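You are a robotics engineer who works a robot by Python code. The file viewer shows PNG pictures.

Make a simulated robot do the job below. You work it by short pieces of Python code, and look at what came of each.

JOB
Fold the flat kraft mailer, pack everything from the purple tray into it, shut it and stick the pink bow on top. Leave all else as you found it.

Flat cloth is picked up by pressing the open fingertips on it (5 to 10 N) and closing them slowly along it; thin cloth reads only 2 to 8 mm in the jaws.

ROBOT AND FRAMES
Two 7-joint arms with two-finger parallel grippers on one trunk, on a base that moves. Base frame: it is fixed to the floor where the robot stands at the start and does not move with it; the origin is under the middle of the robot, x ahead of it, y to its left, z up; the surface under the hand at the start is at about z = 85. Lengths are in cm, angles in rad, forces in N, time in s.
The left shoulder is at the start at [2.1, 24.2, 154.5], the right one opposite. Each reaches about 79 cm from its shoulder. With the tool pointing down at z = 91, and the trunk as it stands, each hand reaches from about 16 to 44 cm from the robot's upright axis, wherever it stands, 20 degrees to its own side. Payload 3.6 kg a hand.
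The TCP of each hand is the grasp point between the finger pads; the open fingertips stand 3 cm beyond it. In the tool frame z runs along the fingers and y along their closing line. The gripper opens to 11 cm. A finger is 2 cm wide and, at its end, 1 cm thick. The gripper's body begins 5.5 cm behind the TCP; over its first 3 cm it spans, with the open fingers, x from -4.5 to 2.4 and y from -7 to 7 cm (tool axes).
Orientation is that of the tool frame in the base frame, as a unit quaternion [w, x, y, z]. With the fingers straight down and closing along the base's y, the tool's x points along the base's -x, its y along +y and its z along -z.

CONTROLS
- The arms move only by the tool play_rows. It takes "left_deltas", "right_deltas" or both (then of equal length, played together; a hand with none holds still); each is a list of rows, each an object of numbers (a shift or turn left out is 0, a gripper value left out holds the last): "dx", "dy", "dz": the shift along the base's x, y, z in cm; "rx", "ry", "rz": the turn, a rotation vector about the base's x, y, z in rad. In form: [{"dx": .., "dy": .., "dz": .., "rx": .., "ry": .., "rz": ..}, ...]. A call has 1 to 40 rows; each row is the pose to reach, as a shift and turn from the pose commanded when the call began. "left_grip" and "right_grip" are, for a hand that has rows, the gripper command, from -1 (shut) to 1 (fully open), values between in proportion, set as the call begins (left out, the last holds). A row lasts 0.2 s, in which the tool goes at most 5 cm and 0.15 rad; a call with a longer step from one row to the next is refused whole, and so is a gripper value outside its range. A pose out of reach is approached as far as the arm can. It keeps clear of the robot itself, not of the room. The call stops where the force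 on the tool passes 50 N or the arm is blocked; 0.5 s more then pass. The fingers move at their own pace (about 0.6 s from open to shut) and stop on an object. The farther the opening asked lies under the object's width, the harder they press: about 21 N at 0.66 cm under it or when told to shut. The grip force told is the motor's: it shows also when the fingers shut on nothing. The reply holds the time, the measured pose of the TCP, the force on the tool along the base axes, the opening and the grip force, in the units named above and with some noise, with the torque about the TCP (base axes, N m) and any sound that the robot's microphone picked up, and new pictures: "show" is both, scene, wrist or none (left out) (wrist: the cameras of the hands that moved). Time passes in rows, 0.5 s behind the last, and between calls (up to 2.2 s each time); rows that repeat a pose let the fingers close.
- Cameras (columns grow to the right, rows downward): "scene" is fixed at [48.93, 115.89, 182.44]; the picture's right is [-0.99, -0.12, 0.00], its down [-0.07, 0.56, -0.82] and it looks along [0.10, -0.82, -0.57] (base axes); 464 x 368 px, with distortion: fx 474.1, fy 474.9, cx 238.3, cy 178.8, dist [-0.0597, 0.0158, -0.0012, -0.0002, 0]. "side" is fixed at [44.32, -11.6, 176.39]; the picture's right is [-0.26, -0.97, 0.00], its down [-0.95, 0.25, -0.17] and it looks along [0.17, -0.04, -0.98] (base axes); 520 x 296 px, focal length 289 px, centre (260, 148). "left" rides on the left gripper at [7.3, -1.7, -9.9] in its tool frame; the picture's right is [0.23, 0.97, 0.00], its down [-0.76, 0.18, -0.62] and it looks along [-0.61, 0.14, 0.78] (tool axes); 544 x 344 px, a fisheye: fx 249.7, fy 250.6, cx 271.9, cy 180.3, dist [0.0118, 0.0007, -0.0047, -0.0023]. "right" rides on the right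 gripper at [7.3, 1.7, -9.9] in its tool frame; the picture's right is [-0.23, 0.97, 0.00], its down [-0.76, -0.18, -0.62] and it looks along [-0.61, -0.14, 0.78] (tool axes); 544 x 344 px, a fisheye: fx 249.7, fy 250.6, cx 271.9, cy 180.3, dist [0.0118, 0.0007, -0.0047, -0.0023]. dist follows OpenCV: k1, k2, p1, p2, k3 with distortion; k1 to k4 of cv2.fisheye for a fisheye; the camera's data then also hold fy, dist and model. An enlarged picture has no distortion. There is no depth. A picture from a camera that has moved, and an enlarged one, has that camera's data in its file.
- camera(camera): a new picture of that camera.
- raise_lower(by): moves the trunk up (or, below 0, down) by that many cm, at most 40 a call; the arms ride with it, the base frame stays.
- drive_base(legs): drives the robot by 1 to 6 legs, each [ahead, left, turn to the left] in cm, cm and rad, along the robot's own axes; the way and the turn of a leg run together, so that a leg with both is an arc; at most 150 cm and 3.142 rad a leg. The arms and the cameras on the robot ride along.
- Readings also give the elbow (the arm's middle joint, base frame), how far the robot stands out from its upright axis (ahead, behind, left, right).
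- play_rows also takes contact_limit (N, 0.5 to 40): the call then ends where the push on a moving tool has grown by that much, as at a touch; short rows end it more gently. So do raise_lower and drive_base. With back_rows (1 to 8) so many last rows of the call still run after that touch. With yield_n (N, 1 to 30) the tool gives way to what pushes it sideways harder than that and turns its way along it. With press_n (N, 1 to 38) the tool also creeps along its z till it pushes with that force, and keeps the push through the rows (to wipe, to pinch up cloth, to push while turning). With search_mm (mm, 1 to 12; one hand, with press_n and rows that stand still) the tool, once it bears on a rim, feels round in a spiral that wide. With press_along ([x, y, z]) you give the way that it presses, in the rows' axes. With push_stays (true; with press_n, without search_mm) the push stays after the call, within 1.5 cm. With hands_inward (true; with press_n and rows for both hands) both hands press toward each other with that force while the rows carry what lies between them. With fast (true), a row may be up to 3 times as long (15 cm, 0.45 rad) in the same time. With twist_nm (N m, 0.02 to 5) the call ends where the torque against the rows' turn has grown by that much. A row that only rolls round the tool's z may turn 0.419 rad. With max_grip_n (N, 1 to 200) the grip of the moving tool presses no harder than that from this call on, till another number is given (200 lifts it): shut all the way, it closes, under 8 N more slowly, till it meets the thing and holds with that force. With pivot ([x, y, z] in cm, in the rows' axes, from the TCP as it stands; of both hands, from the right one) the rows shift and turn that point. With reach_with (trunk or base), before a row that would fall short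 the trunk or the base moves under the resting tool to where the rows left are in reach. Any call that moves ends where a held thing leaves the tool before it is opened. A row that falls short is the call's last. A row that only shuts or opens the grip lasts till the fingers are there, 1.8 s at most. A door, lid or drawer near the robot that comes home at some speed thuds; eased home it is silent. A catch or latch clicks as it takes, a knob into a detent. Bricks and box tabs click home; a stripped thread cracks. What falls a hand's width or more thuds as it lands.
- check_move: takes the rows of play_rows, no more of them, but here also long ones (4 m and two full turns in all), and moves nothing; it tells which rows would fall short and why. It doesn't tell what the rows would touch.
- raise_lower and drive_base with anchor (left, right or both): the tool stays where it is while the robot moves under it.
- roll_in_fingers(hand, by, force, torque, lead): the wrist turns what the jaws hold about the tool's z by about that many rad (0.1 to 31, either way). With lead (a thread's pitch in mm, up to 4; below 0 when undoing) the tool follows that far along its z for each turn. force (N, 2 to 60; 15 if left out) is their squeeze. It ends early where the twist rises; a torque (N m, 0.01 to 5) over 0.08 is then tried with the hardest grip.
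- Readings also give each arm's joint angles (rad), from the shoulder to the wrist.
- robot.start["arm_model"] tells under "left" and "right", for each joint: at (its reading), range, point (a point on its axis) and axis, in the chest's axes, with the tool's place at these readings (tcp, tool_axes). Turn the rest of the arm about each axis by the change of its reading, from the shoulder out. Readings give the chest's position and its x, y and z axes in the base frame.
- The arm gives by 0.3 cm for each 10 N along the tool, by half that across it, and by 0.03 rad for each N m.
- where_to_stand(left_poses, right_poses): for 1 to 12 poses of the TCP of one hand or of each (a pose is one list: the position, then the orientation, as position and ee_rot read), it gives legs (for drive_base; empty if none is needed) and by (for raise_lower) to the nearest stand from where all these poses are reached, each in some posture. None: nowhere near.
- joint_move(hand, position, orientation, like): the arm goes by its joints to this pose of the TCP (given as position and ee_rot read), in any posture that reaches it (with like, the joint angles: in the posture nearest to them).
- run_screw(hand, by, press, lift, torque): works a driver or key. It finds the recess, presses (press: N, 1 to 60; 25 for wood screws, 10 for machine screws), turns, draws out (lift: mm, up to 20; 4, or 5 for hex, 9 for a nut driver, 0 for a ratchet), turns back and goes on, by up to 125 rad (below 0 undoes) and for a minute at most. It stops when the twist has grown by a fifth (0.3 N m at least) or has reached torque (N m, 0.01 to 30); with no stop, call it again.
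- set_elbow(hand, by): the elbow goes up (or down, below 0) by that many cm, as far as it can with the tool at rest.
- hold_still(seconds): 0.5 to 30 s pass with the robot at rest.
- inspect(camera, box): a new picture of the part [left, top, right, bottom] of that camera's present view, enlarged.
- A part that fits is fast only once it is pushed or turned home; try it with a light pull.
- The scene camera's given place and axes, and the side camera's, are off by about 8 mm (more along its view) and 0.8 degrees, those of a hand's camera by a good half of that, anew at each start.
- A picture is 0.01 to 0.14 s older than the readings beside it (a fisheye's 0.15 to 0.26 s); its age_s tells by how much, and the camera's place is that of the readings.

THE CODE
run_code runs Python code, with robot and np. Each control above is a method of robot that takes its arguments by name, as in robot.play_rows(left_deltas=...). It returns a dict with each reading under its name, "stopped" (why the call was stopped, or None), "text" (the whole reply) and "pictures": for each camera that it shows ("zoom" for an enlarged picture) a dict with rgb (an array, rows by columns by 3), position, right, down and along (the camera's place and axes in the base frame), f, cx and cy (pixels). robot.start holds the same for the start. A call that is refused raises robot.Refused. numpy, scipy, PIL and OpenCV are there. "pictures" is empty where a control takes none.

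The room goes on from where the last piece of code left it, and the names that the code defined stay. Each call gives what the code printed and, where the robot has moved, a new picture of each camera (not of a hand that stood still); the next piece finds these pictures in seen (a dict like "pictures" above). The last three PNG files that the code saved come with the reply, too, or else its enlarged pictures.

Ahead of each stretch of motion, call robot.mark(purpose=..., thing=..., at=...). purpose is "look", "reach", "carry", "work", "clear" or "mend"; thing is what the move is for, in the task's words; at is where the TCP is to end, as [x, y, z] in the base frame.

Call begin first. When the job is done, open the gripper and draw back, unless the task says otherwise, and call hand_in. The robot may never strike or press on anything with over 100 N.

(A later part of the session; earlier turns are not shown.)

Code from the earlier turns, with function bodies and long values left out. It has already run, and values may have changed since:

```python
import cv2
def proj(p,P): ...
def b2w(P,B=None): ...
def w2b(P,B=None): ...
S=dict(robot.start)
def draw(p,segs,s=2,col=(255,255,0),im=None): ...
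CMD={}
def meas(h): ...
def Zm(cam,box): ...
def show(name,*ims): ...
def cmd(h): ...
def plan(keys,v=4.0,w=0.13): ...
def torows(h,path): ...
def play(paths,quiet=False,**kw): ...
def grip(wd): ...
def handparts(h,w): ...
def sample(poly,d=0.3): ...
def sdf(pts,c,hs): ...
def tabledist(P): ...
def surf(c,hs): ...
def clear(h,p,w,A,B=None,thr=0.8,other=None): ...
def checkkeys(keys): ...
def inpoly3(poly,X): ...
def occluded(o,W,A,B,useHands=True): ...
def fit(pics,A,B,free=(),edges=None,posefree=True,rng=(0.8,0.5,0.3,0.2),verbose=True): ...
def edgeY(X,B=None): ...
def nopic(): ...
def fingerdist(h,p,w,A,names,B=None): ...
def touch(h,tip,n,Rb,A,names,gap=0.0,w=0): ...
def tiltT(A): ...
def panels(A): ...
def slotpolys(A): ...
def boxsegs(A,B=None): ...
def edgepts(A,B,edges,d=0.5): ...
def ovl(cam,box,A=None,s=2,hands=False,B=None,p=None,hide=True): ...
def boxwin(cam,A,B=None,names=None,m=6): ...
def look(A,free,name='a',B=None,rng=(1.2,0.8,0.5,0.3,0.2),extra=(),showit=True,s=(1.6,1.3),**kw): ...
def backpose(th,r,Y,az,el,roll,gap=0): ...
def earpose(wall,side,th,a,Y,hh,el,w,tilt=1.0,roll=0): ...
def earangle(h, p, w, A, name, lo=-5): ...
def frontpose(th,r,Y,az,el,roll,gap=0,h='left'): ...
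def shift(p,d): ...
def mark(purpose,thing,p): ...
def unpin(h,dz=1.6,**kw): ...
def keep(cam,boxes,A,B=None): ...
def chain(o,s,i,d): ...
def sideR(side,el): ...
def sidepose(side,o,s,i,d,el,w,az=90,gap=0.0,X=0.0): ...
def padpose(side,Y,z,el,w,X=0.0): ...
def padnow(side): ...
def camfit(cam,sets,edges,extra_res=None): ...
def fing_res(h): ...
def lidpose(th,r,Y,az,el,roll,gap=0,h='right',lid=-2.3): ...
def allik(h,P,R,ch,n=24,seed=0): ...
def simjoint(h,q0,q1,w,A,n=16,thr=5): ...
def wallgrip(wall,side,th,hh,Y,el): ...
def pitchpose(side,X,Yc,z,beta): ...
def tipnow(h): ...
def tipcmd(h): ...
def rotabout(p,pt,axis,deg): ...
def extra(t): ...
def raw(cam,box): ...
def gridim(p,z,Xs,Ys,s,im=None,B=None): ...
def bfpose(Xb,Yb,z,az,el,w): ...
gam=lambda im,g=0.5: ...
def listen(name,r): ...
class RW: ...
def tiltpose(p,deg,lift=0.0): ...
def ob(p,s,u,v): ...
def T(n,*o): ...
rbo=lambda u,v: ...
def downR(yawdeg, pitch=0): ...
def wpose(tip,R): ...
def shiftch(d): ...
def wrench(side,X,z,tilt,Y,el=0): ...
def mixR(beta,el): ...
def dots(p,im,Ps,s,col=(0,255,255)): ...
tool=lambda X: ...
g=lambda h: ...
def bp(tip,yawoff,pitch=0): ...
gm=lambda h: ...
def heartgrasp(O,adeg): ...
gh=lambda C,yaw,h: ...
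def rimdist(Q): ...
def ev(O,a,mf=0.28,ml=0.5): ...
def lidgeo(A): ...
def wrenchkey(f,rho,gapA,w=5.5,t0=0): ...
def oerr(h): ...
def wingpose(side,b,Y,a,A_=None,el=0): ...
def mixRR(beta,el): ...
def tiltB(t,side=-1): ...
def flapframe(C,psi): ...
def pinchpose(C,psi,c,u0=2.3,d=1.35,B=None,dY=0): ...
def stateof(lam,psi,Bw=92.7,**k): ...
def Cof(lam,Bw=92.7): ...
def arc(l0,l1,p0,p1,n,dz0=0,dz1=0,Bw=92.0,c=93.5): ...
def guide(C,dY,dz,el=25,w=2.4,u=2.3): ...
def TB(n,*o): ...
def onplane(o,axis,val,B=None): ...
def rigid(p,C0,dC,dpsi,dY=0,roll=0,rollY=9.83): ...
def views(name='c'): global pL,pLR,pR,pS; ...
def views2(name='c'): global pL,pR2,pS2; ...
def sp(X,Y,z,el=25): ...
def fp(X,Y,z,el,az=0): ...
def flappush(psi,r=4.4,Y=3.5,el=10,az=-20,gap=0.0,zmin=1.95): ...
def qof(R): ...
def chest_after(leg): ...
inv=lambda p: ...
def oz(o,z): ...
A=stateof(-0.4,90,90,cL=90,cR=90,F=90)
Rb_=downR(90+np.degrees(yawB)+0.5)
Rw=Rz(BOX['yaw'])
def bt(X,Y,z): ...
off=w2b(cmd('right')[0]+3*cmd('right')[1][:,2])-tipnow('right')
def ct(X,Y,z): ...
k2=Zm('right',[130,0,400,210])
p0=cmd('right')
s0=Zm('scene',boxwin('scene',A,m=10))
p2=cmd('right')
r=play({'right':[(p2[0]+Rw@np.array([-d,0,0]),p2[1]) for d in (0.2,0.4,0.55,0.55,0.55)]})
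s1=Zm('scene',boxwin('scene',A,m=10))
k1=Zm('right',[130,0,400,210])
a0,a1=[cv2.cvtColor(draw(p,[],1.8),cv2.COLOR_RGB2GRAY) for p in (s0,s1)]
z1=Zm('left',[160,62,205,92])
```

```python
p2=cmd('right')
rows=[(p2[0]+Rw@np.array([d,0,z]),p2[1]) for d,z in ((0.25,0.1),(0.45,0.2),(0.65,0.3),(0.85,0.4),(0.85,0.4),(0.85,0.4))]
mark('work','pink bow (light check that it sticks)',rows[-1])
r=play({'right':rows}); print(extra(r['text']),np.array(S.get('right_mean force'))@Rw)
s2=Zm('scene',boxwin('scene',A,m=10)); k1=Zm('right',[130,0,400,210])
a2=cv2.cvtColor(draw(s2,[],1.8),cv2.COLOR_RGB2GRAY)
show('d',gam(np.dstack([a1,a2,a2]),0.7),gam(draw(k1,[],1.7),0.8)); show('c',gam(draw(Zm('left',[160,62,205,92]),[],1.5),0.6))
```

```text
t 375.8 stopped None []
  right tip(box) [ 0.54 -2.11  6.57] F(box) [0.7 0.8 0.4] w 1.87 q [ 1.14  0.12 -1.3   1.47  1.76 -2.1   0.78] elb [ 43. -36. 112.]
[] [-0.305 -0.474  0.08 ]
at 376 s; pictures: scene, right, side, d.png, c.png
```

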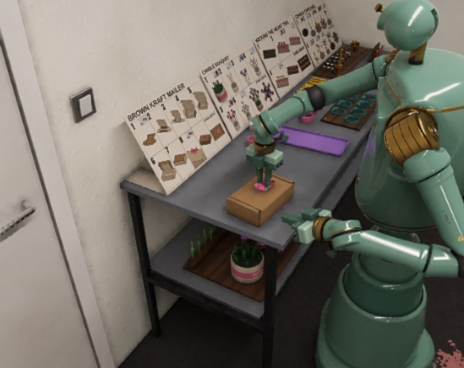

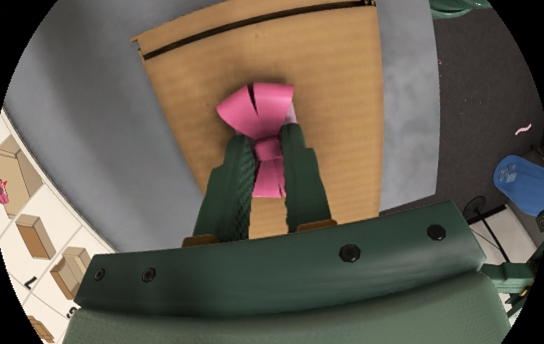

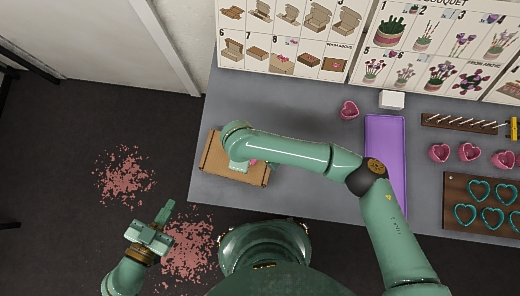

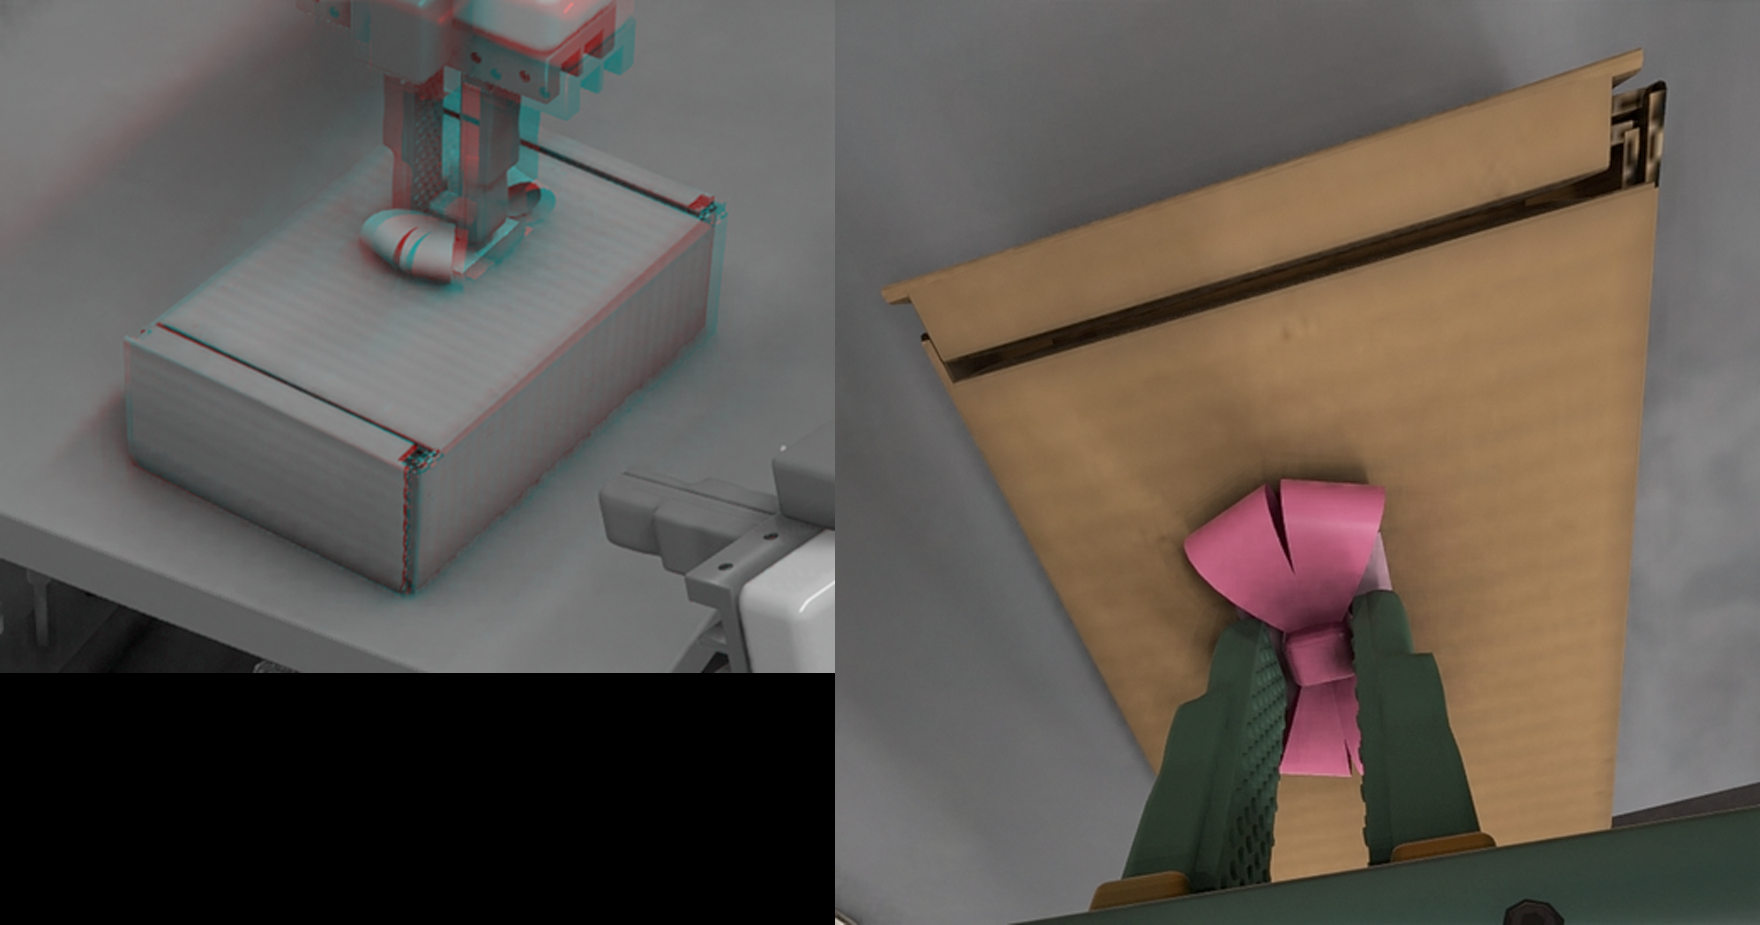

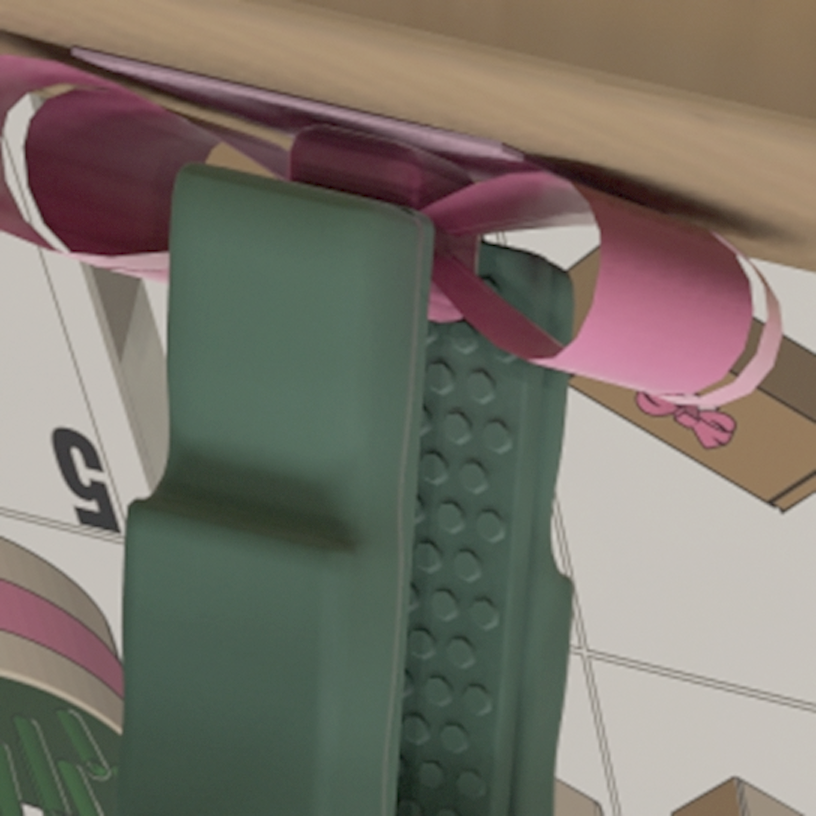

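```python
def rel(p,card,rb,rf):
    c,a,b=[oz(ob(p,1.7,*u),91.2) for u in (card,rb,rf)]; e=(a-b)/np.linalg.norm(a-b); n=np.array([-e[1],e[0],0]); return round((c-b)@e,2),round((c-b)@n,2),round(np.linalg.norm(a-b),2)
print('pressed',rel(k2,(540,541),(5,292),(801,37)),' now',rel(k1,(545,533),(882-835,293),(1642-835,49)))
P,R=cmd('right')
ks=[(P+np.array([0,0,0.5])+Rw@np.array([-0.15,0,0]),R),(P+np.array([0,0,4.5])+Rw@np.array([-0.15,0,0]),R),(P+np.array([0,0,11])+Rw@np.array([-4,-9,0]),R),(P+np.array([0,0,13])+Rw@np.array([-8,-20,0]),R)]
pp=plan({'right':ks},v=[0.3,2.1,4,4]); c=robot.check_move(right_deltas=torows('right',pp['right'])); print(c['text'])
```

```text
pressed (np.float64(4.65), np.float64(6.04), np.float64(12.37))  now (np.float64(4.95), np.float64(6.13), np.float64(12.6))
every row is in reach
at 376 s; pictures: scene, side
```

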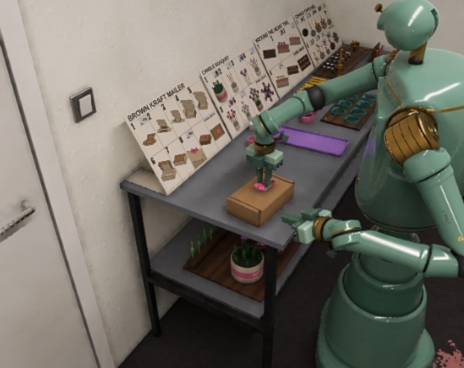

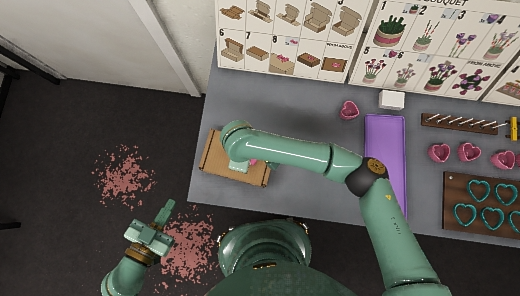

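```python
def rect(p,z=91.2,ppc=50):
    X,Y=np.meshgrid(np.arange(7.5,-7.5,-1/ppc),np.arange(3,-11.5,-1/ppc),indexing='ij')
    W=b2w(np.c_[X.ravel(),Y.ravel(),np.full(X.size,z-85.15)]); uv=proj(p,W).astype(np.float32).reshape(X.shape+(2,))
    return cv2.remap(p['rgb'],uv[...,0],uv[...,1],cv2.INTER_LINEAR)
kn=Zm('right',[130,0,400,210])
ra,rb=rect(k2),rect(kn)
ga,gb=[cv2.cvtColor(x,cv2.COLOR_RGB2GRAY).astype(np.float32) for x in (ra,rb)]
m=np.zeros(ga.shape,np.uint8); m[20:-20,560:]=255; m[20:110,330:]=255; m[-90:-20,330:]=255
Wm=np.eye(2,3,dtype=np.float32); cc_,Wm=cv2.findTransformECC(ga,gb,Wm,cv2.MOTION_AFFINE,(3,200,1e-6),m,5); print(cc_,Wm)
rb2=cv2.warpAffine(rb,Wm,ga.shape[::-1],flags=cv2.INTER_LINEAR|cv2.WARP_INVERSE_MAP)
g2=cv2.cvtColor(rb2,cv2.COLOR_RGB2GRAY)
show('c',gam(ra,0.7),gam(rb2,0.7)); show('d',gam(np.dstack([a0,a2,a2]),0.7),gam(np.dstack([ga.astype(np.uint8),g2,g2]),0.7))
```

```text
0.9592020911800139 [[  1.088   0.002 -55.929]
 [  0.012   1.079 -58.434]]
at 376 s; pictures: c.png, d.png
```

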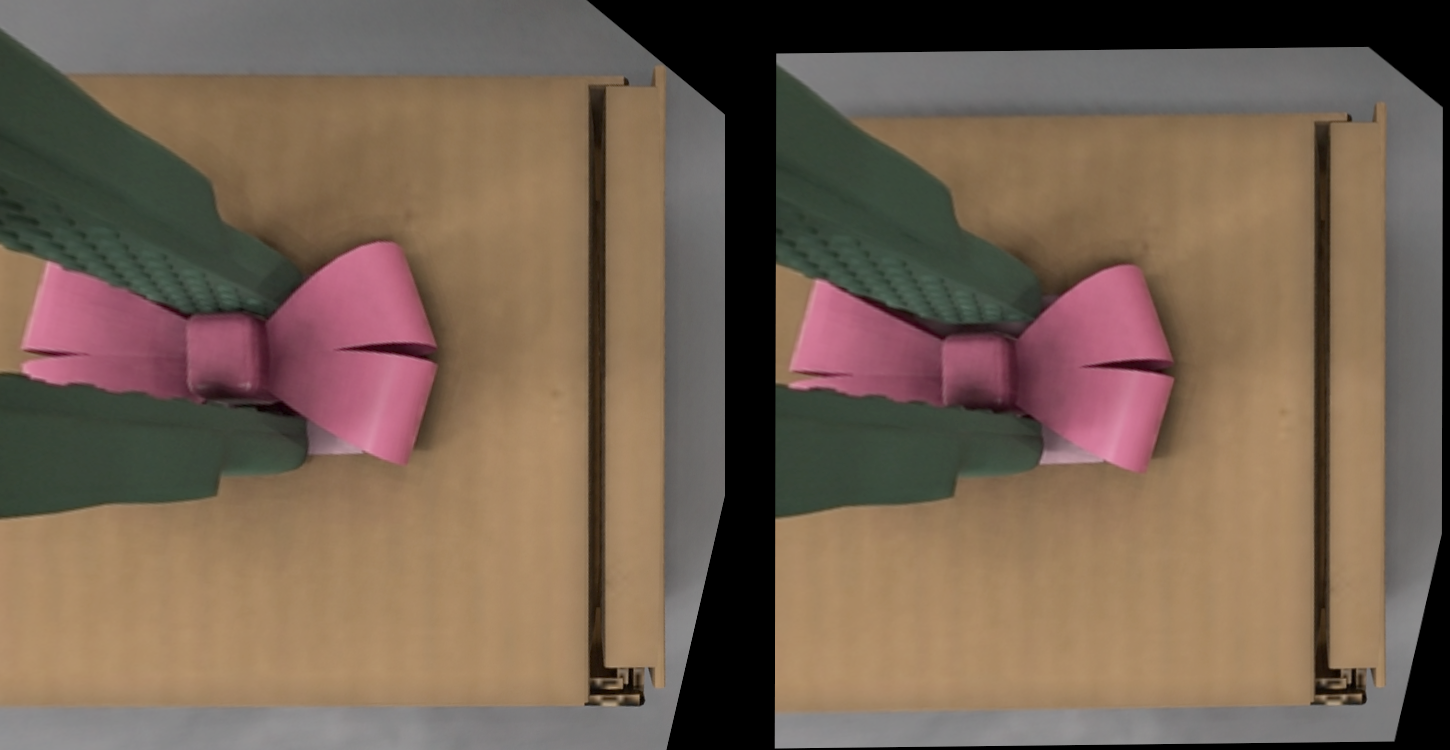

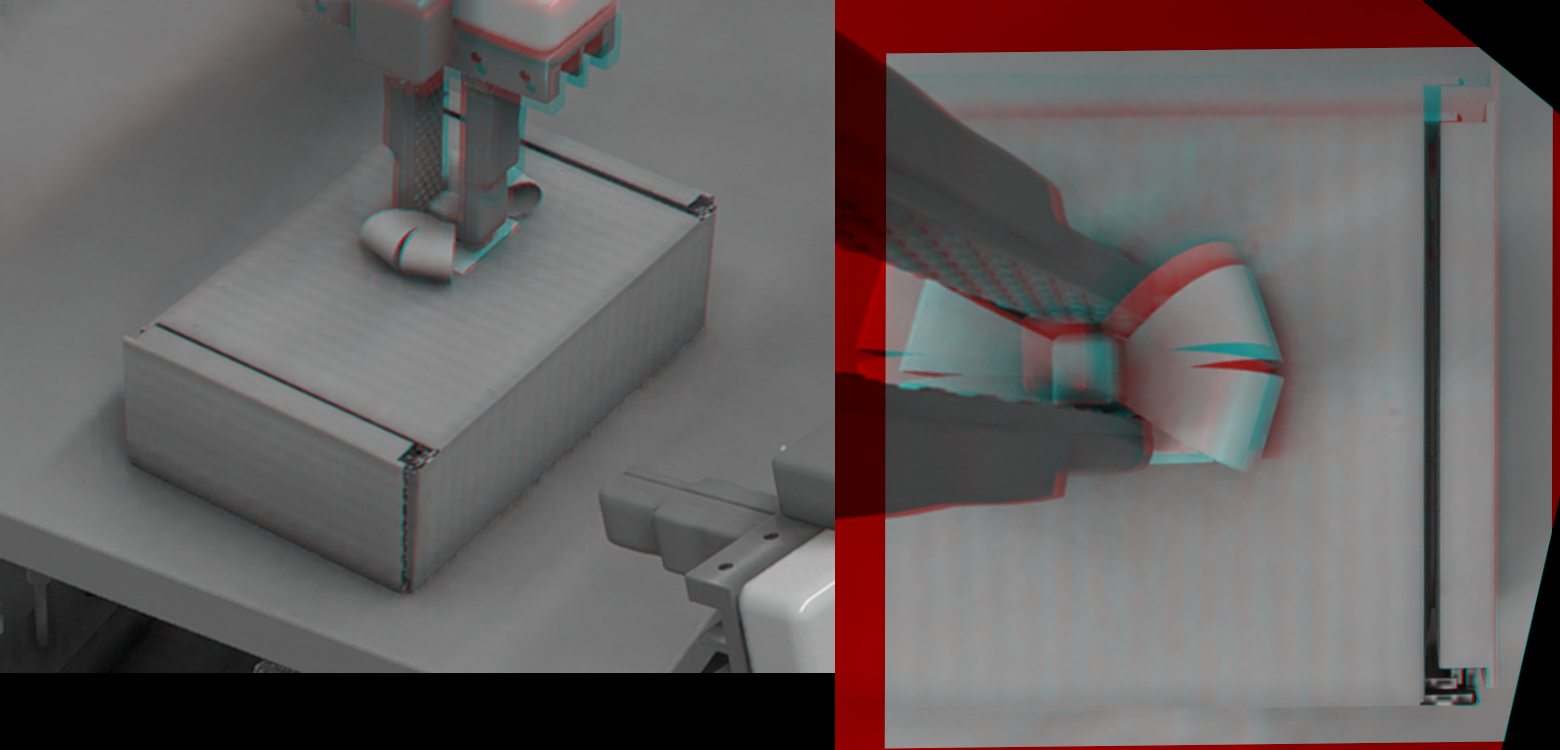

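```python
P,R=cmd('right')
ks=[(P+np.array([0,0,0.05])+Rw@np.array([-0.3,0,0]),R),(P+np.array([0,0,1.2])+Rw@np.array([-0.3,0,0]),R),(P+np.array([0,0,3.0])+Rw@np.array([-0.3,0,0]),R)]
mark('clear','pink bow',ks[-1])
r=play({'right':ks},right_grip=grip(3.0))
kn2=Zm('right',[130,0,400,210]); rc=rect(kn2)
s3=Zm('scene',boxwin('scene',A,m=10)); a3=cv2.cvtColor(draw(s3,[],1.8),cv2.COLOR_RGB2GRAY)
show('c',gam(ra,0.7),gam(rb,0.7)); show('c2',gam(rc,0.7)); show('d',gam(np.dstack([a2,a3,a3]),0.7),gam(np.dstack([a0,a3,a3]),0.7))
```

```text
t 376.8 stopped None []
  right tip(box) [ 0.16 -2.17  9.51] F(box) [-0.4 -0.3  0.4] w 2.97 q [ 1.21  0.13 -1.31  1.52  1.86 -2.15  0.86] elb [ 44. -36. 113.]
at 377 s; pictures: scene, right, side, c.png, c2.png, d.png
```

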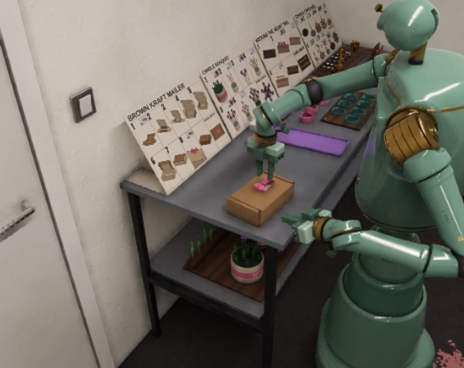

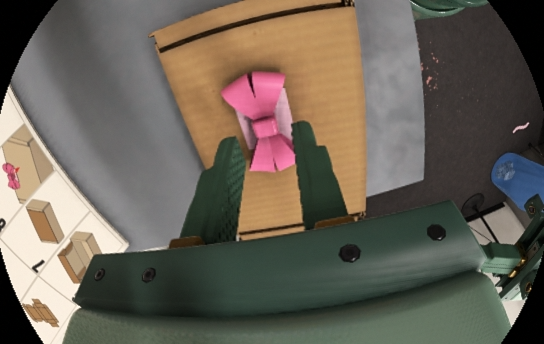

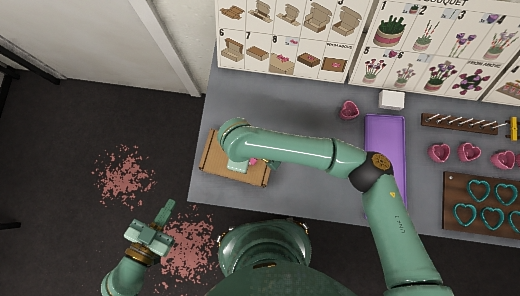

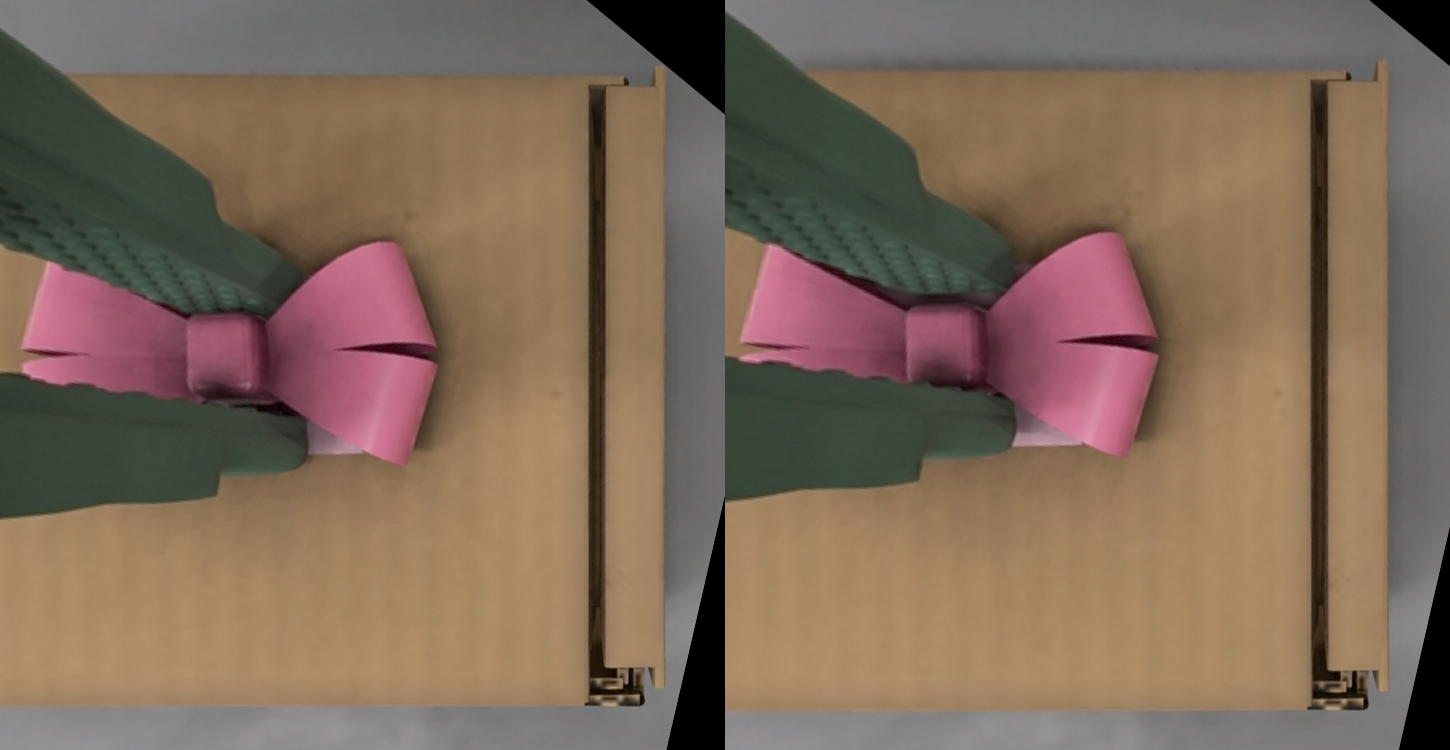

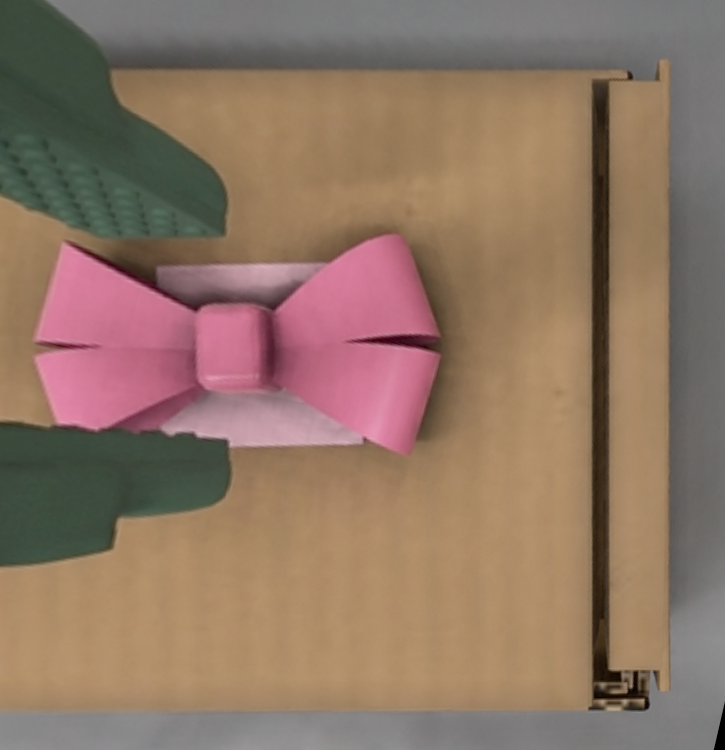

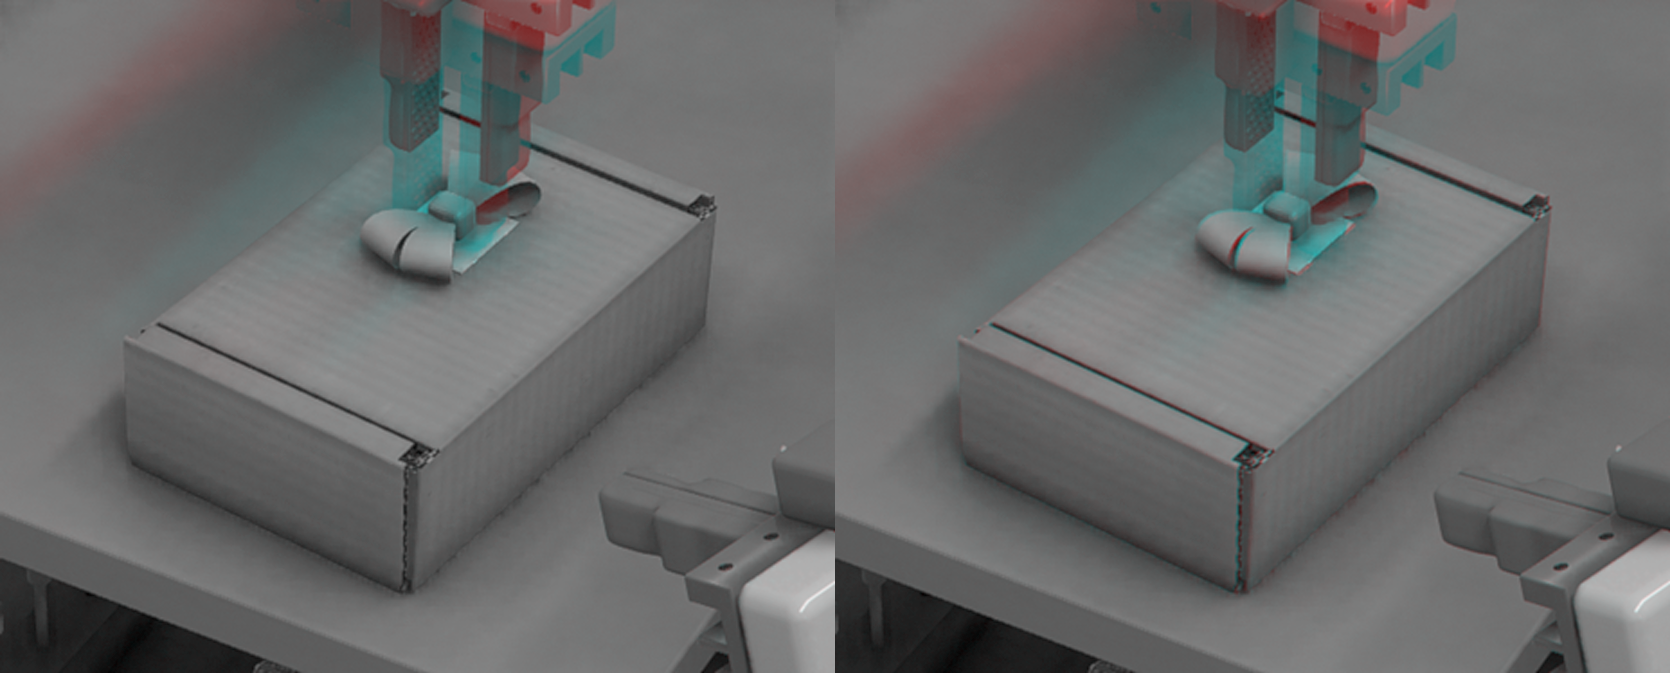

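```python
def shift_of(ia,ib,box):
    l,t,r_,b=box; m=np.zeros(ia.shape,np.uint8); m[t:b,l:r_]=255
    Wm=np.eye(2,3,dtype=np.float32)
    for g in (21,9,3): _,Wm=cv2.findTransformECC(ia.astype(np.float32),ib.astype(np.float32),Wm,cv2.MOTION_TRANSLATION,(3,200,1e-7),m,g)
    return Wm[:,2]
def wsh(p,uv,d,z): return (oz(ob(p,1.8,uv[0]+d[0],uv[1]+d[1]),z)-oz(ob(p,1.8,*uv),z))@Rw
for n,ia,ib in (('nudge2',a0,a1),('nudge3',a1,a2),('release',a2,a3)):
    L=wsh(s0,(420,460),shift_of(ia,ib,(385,430,455,495)),91.2); R_=wsh(s0,(705,207),shift_of(ia,ib,(675,185,740,235)),91.2); Bw_=wsh(s0,(400,250),shift_of(ia,ib,(368,228,440,270)),92.0)
    print(n,'left',L[:2].round(2),'right',R_[:2].round(2),'box at bow %.2f'%(L[0]+(R_[0]-L[0])*(9.6+(-0.5+1.0))/19.2),'bow left loop',Bw_[:2].round(2))
print(rel(k2,(540,541),(5,292),(801,37)),rel(k2,(538,541),(18,293),(799,62)),rel(k2,(545,533),(47,293),(807,49)))
```

```text
nudge2 left [-0.28  0.04] right [-0.6   0.04] box at bow -0.45 bow left loop [-0.42 -0.08]
nudge3 left [ 0.23 -0.1 ] right [ 0.57 -0.11] box at bow 0.41 bow left loop [0.57 0.01]
release left [-0. -0.] right [-0. -0.] box at bow -0.00 bow left loop [ 0.01 -0.03]
(np.float64(4.65), np.float64(6.04), np.float64(12.37)) (np.float64(4.6), np.float64(5.86), np.float64(12.17)) (np.float64(4.62), np.float64(5.75), np.float64(11.8))
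at 377 s; pictures: none, as the robot has not moved
```

```python
CMD['right']=meas('right'); print(tipnow('right'))
mark('mend','pink bow',bt(0.68,-2.12,6.3))
r=play(plan({'right':[bt(0.66,-2.15,7.6),bt(0.66,-2.2,6.35)]},v=[1.0,0.45]))
r=play({'right':[cmd('right')]},right_grip=-1,max_grip_n=10); zg=tipnow('right')[2]
s0=Zm('scene',boxwin('scene',A,m=10))
p=cmd('right'); r=play({'right':[(p[0]+[0,0,d],p[1]) for d in (0.15,0.3,0.45,0.45,0.45,0.45)]}); print(np.array(S['right_mean force'])@Rw)
s1=Zm('scene',boxwin('scene',A,m=10))
a0,a1=[cv2.cvtColor(draw(p,[],1.8),cv2.COLOR_RGB2GRAY) for p in (s0,s1)]
show('d',gam(np.dstack([a0,a1,a1]),0.7),gam(draw(Zm('left',[160,62,225,100]),[],1.7),0.7))
```

```text
[ 0.163 -2.17   9.51 ]
t 378.1 stopped None []
  right tip(box) [ 0.67 -2.18  6.3 ] F(box) [ 0.  -0.7  0. ] w 2.97 q [ 1.14  0.13 -1.3   1.47  1.75 -2.08  0.77] elb [ 43. -36. 112.]
t 379.5 stopped None []
  right tip(box) [ 0.86 -2.29  6.37] F(box) [-1.7 -0.4  0.7] w 1.59 q [ 1.14  0.12 -1.3   1.46  1.75 -2.08  0.77] elb [ 43. -36. 112.]
t 380.8 stopped None []
  right tip(box) [ 0.57 -2.12  6.93] F(box) [-1.1  0.2 -0.1] w 1.58 q [ 1.15  0.13 -1.3   1.47  1.77 -2.09  0.78] elb [ 43. -36. 112.]
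[-0.114 -0.042 -0.36 ]
at 381 s; pictures: scene, right, side, d.png
```

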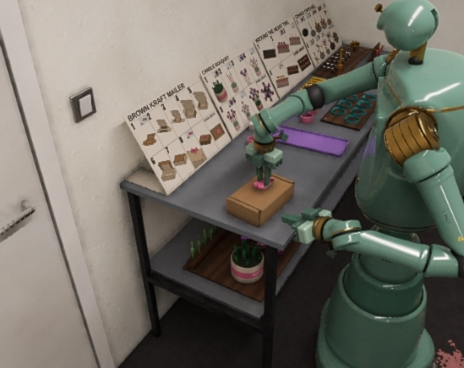

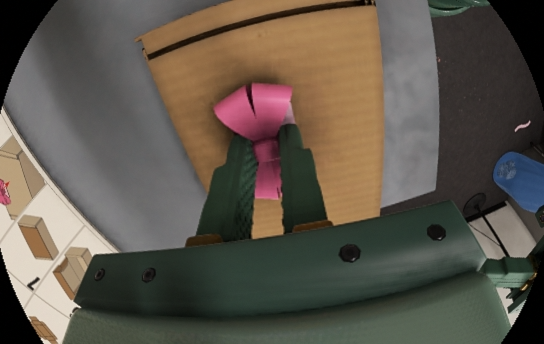

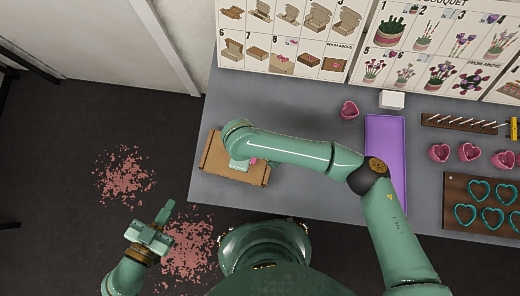

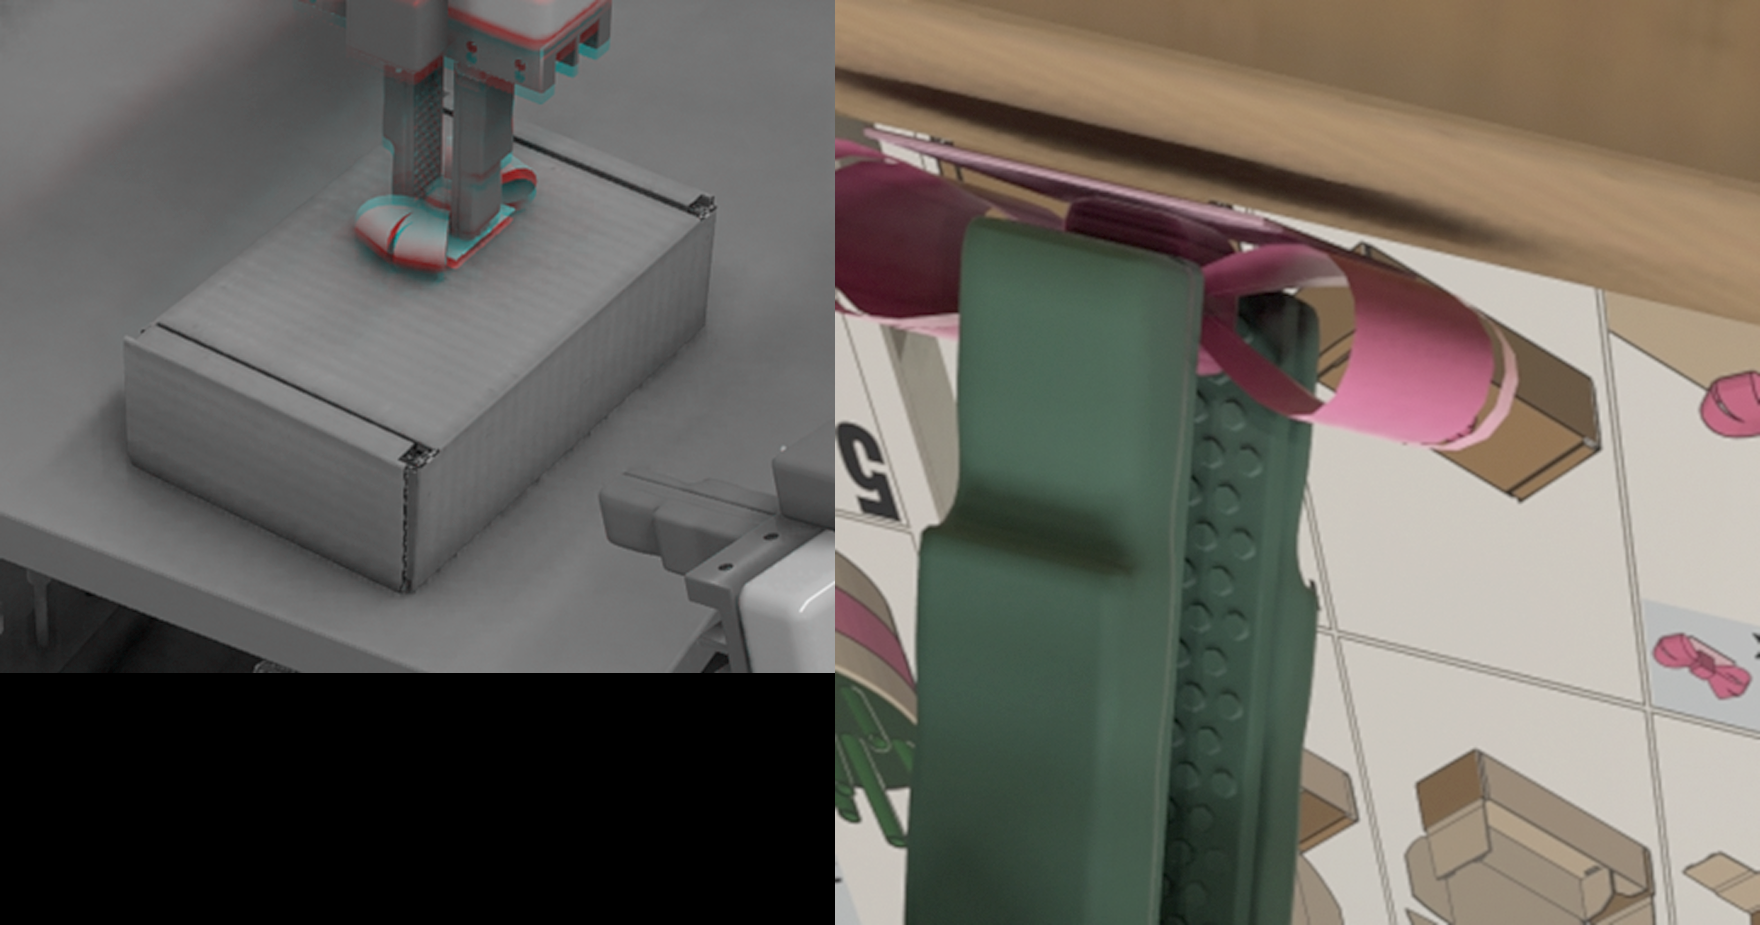

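```python
off=w2b(cmd('right')[0]+3*cmd('right')[1][:,2])-tipnow('right'); print(off.round(2),zg)
mark('mend','pink bow (lift it clear and press it on again)',bt(0.27,-2.0,6.0))
r=play(plan({'right':[bt(0.45,-2.1,9.3),bt(0.25,-2.05,7.3),bt(0.25,-2.05,6.45)]},v=[1.3,1.0,0.3]))
print(tipnow('right'),np.array(S['right_contact_force'])@Rw)
kk=Zm('right',[130,0,400,210]); show('c',gam(rect(kk),0.7),gam(draw(Zm('left',[160,62,225,100]),[],1.4),0.7))
```

```text
[ 0.09 -0.08 -0.13] 6.3701020192816316
t 382.7 stopped None []
  right tip(box) [ 0.28 -2.05  6.43] F(box) [0.6 0.7 0.6] w 1.58 q [ 1.14  0.12 -1.3   1.47  1.75 -2.09  0.78] elb [ 43. -35. 111.]
[ 0.278 -2.051  6.43 ] [0.632 0.707 0.6  ]
at 383 s; pictures: scene, right, side, c.png
```

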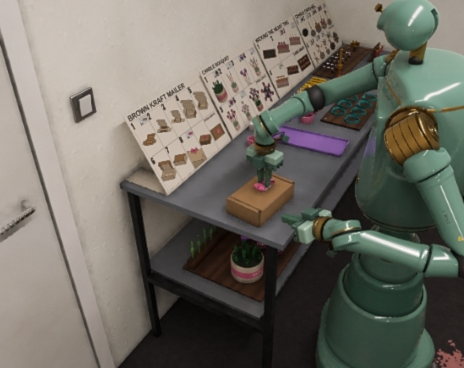

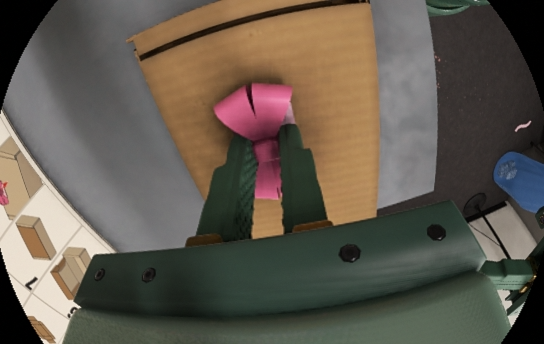

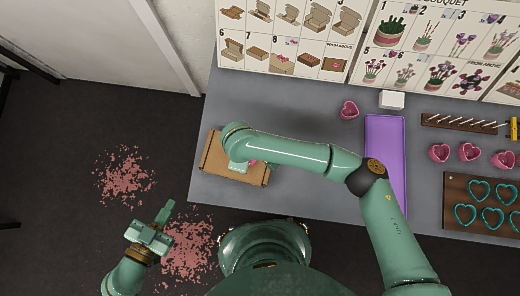

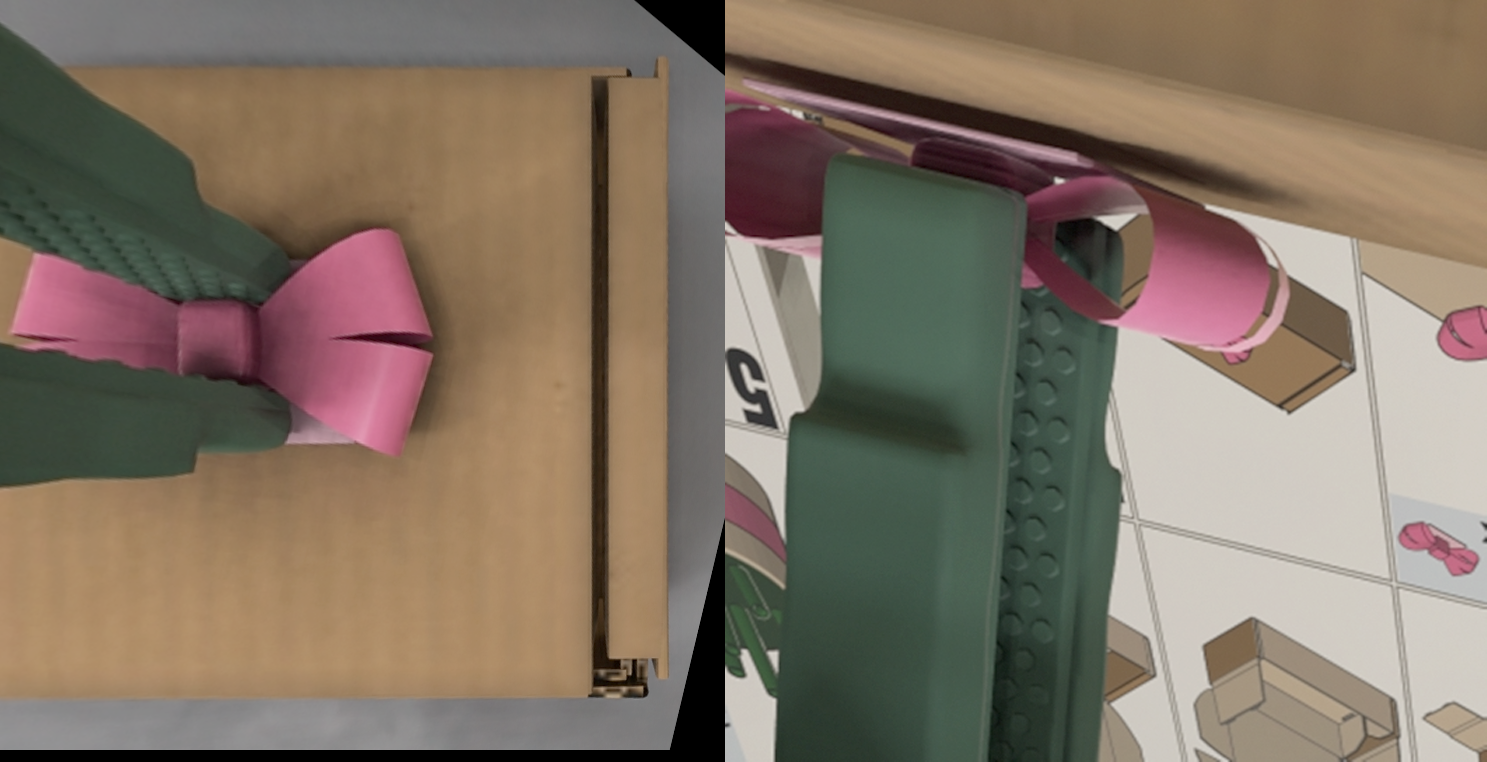

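```python
r=play({'right':[bt(0.02,-1.97,6.42),bt(0.0,-1.95,6.3)]})
p=cmd('right')
r=play({'right':[p,p,p,bt(0.0,-1.97,6.1)]},right_grip=grip(1.95))
kk=Zm('right',[130,0,400,210]); r_before=rect(kk)
r=play({'right':[cmd('right')]*24},press_n=25); print(extra(r['text']),np.array(S['right_mean force'])@Rw)
k2=Zm('right',[130,0,400,210]); ra=rect(k2)
show('c',gam(r_before,0.7),gam(ra,0.7)); show('d',gam(draw(Zm('left',[160,62,225,100]),[],1.4),0.7))
```

```text
t 383.4 stopped None []
  right tip(box) [-0.04 -1.87  6.44] F(box) [0.8 0.7 1.4] w 1.58 q [ 1.13  0.11 -1.3   1.48  1.75 -2.09  0.79] elb [ 43. -35. 111.]
t 384.5 stopped None []
  right tip(box) [ 0.04 -1.94  6.23] F(box) [-0.5 -0.1 -0.7] w 1.97 q [ 1.13  0.12 -1.3   1.47  1.74 -2.09  0.79] elb [ 43. -35. 111.]
   [cmd reset to measured] right [ 0.14 -0.06 -0.15]
t 389.6 stopped None []
  right tip(box) [ 0.16 -1.94  5.95] F(box) [ 1.  -3.2 24.6] w 1.93 q [ 1.12  0.11 -1.3   1.47  1.72 -2.08  0.78] elb [ 43. -35. 111.]
[] [-0.419 -4.467 23.46 ]
at 390 s; pictures: scene, right, side, c.png, d.png
```

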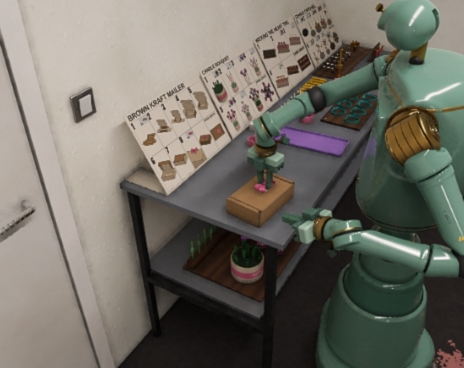

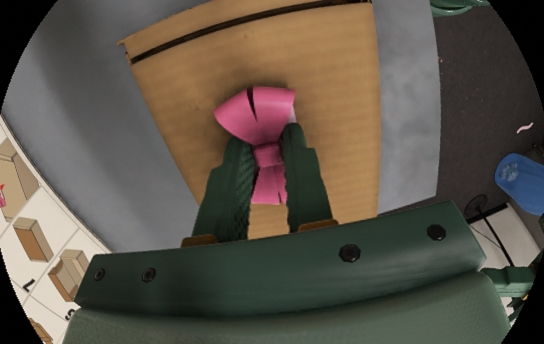

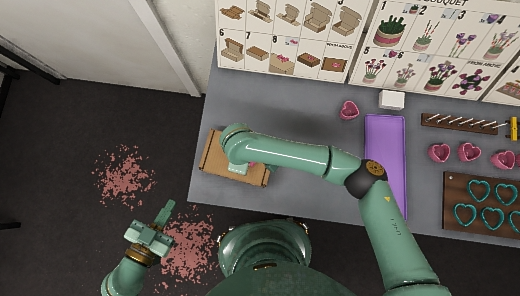

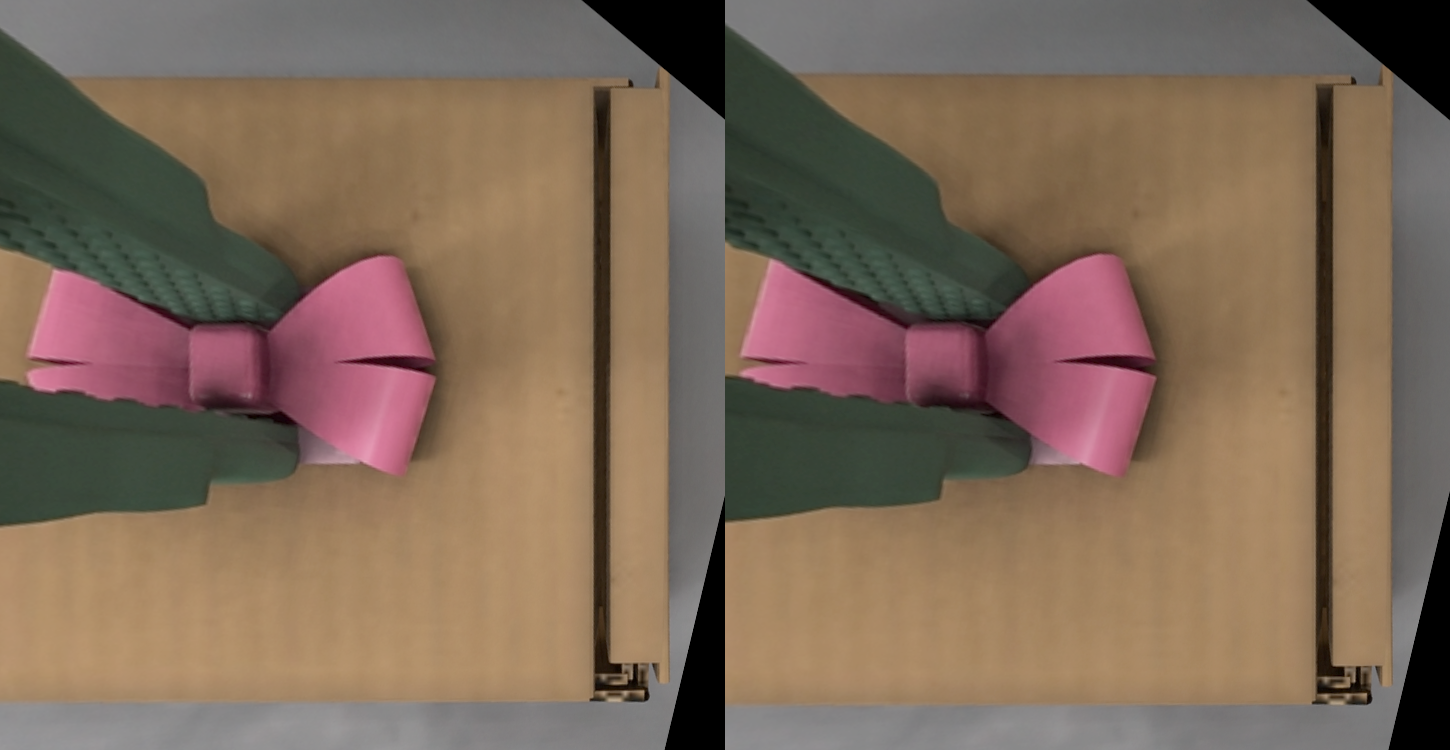

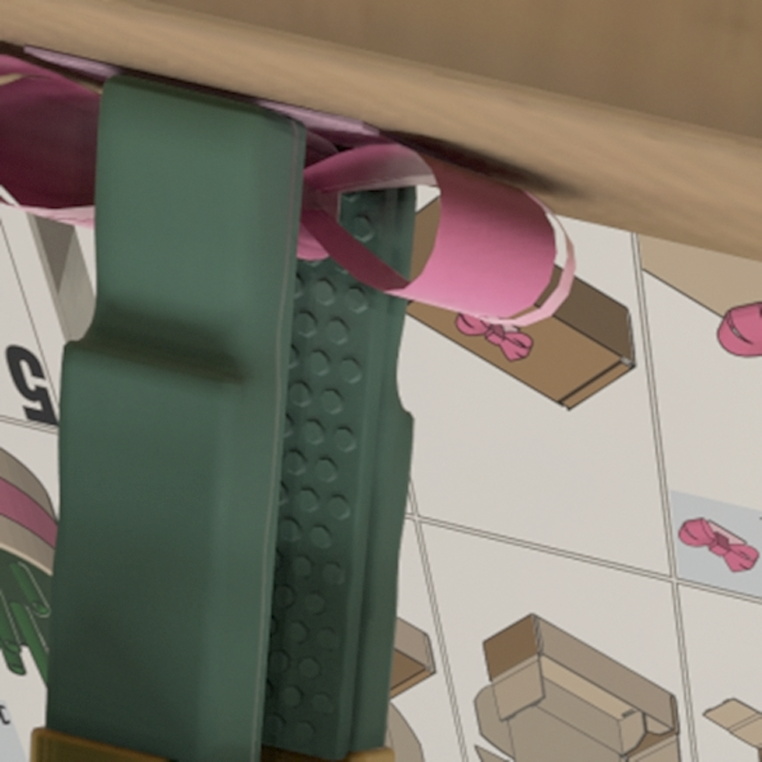

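```python
p0=cmd('right')
mark('work','pink bow (light check that it sticks)',(p0[0]+Rw@np.array([-0.55,0,0.3]),p0[1]))
r=play({'right':[(p0[0]+[0,0,d],p0[1]) for d in (0.3,0.6,0.85,1.1,1.3)]})
s0=Zm('scene',boxwin('scene',A,m=10)); ka=Zm('right',[130,0,400,210]); za=Zm('left',[160,62,225,100])
show('c',gam(rect(ka),0.7),gam(draw(za,[],1.4),0.7))
```

```text
t 391.1 stopped None []
  right tip(box) [-0.01 -1.97  6.31] F(box) [-0.3  0.4  0.6] w 1.95 q [ 1.13  0.12 -1.31  1.47  1.74 -2.09  0.79] elb [ 43. -35. 111.]
at 391 s; pictures: scene, side, c.png
```

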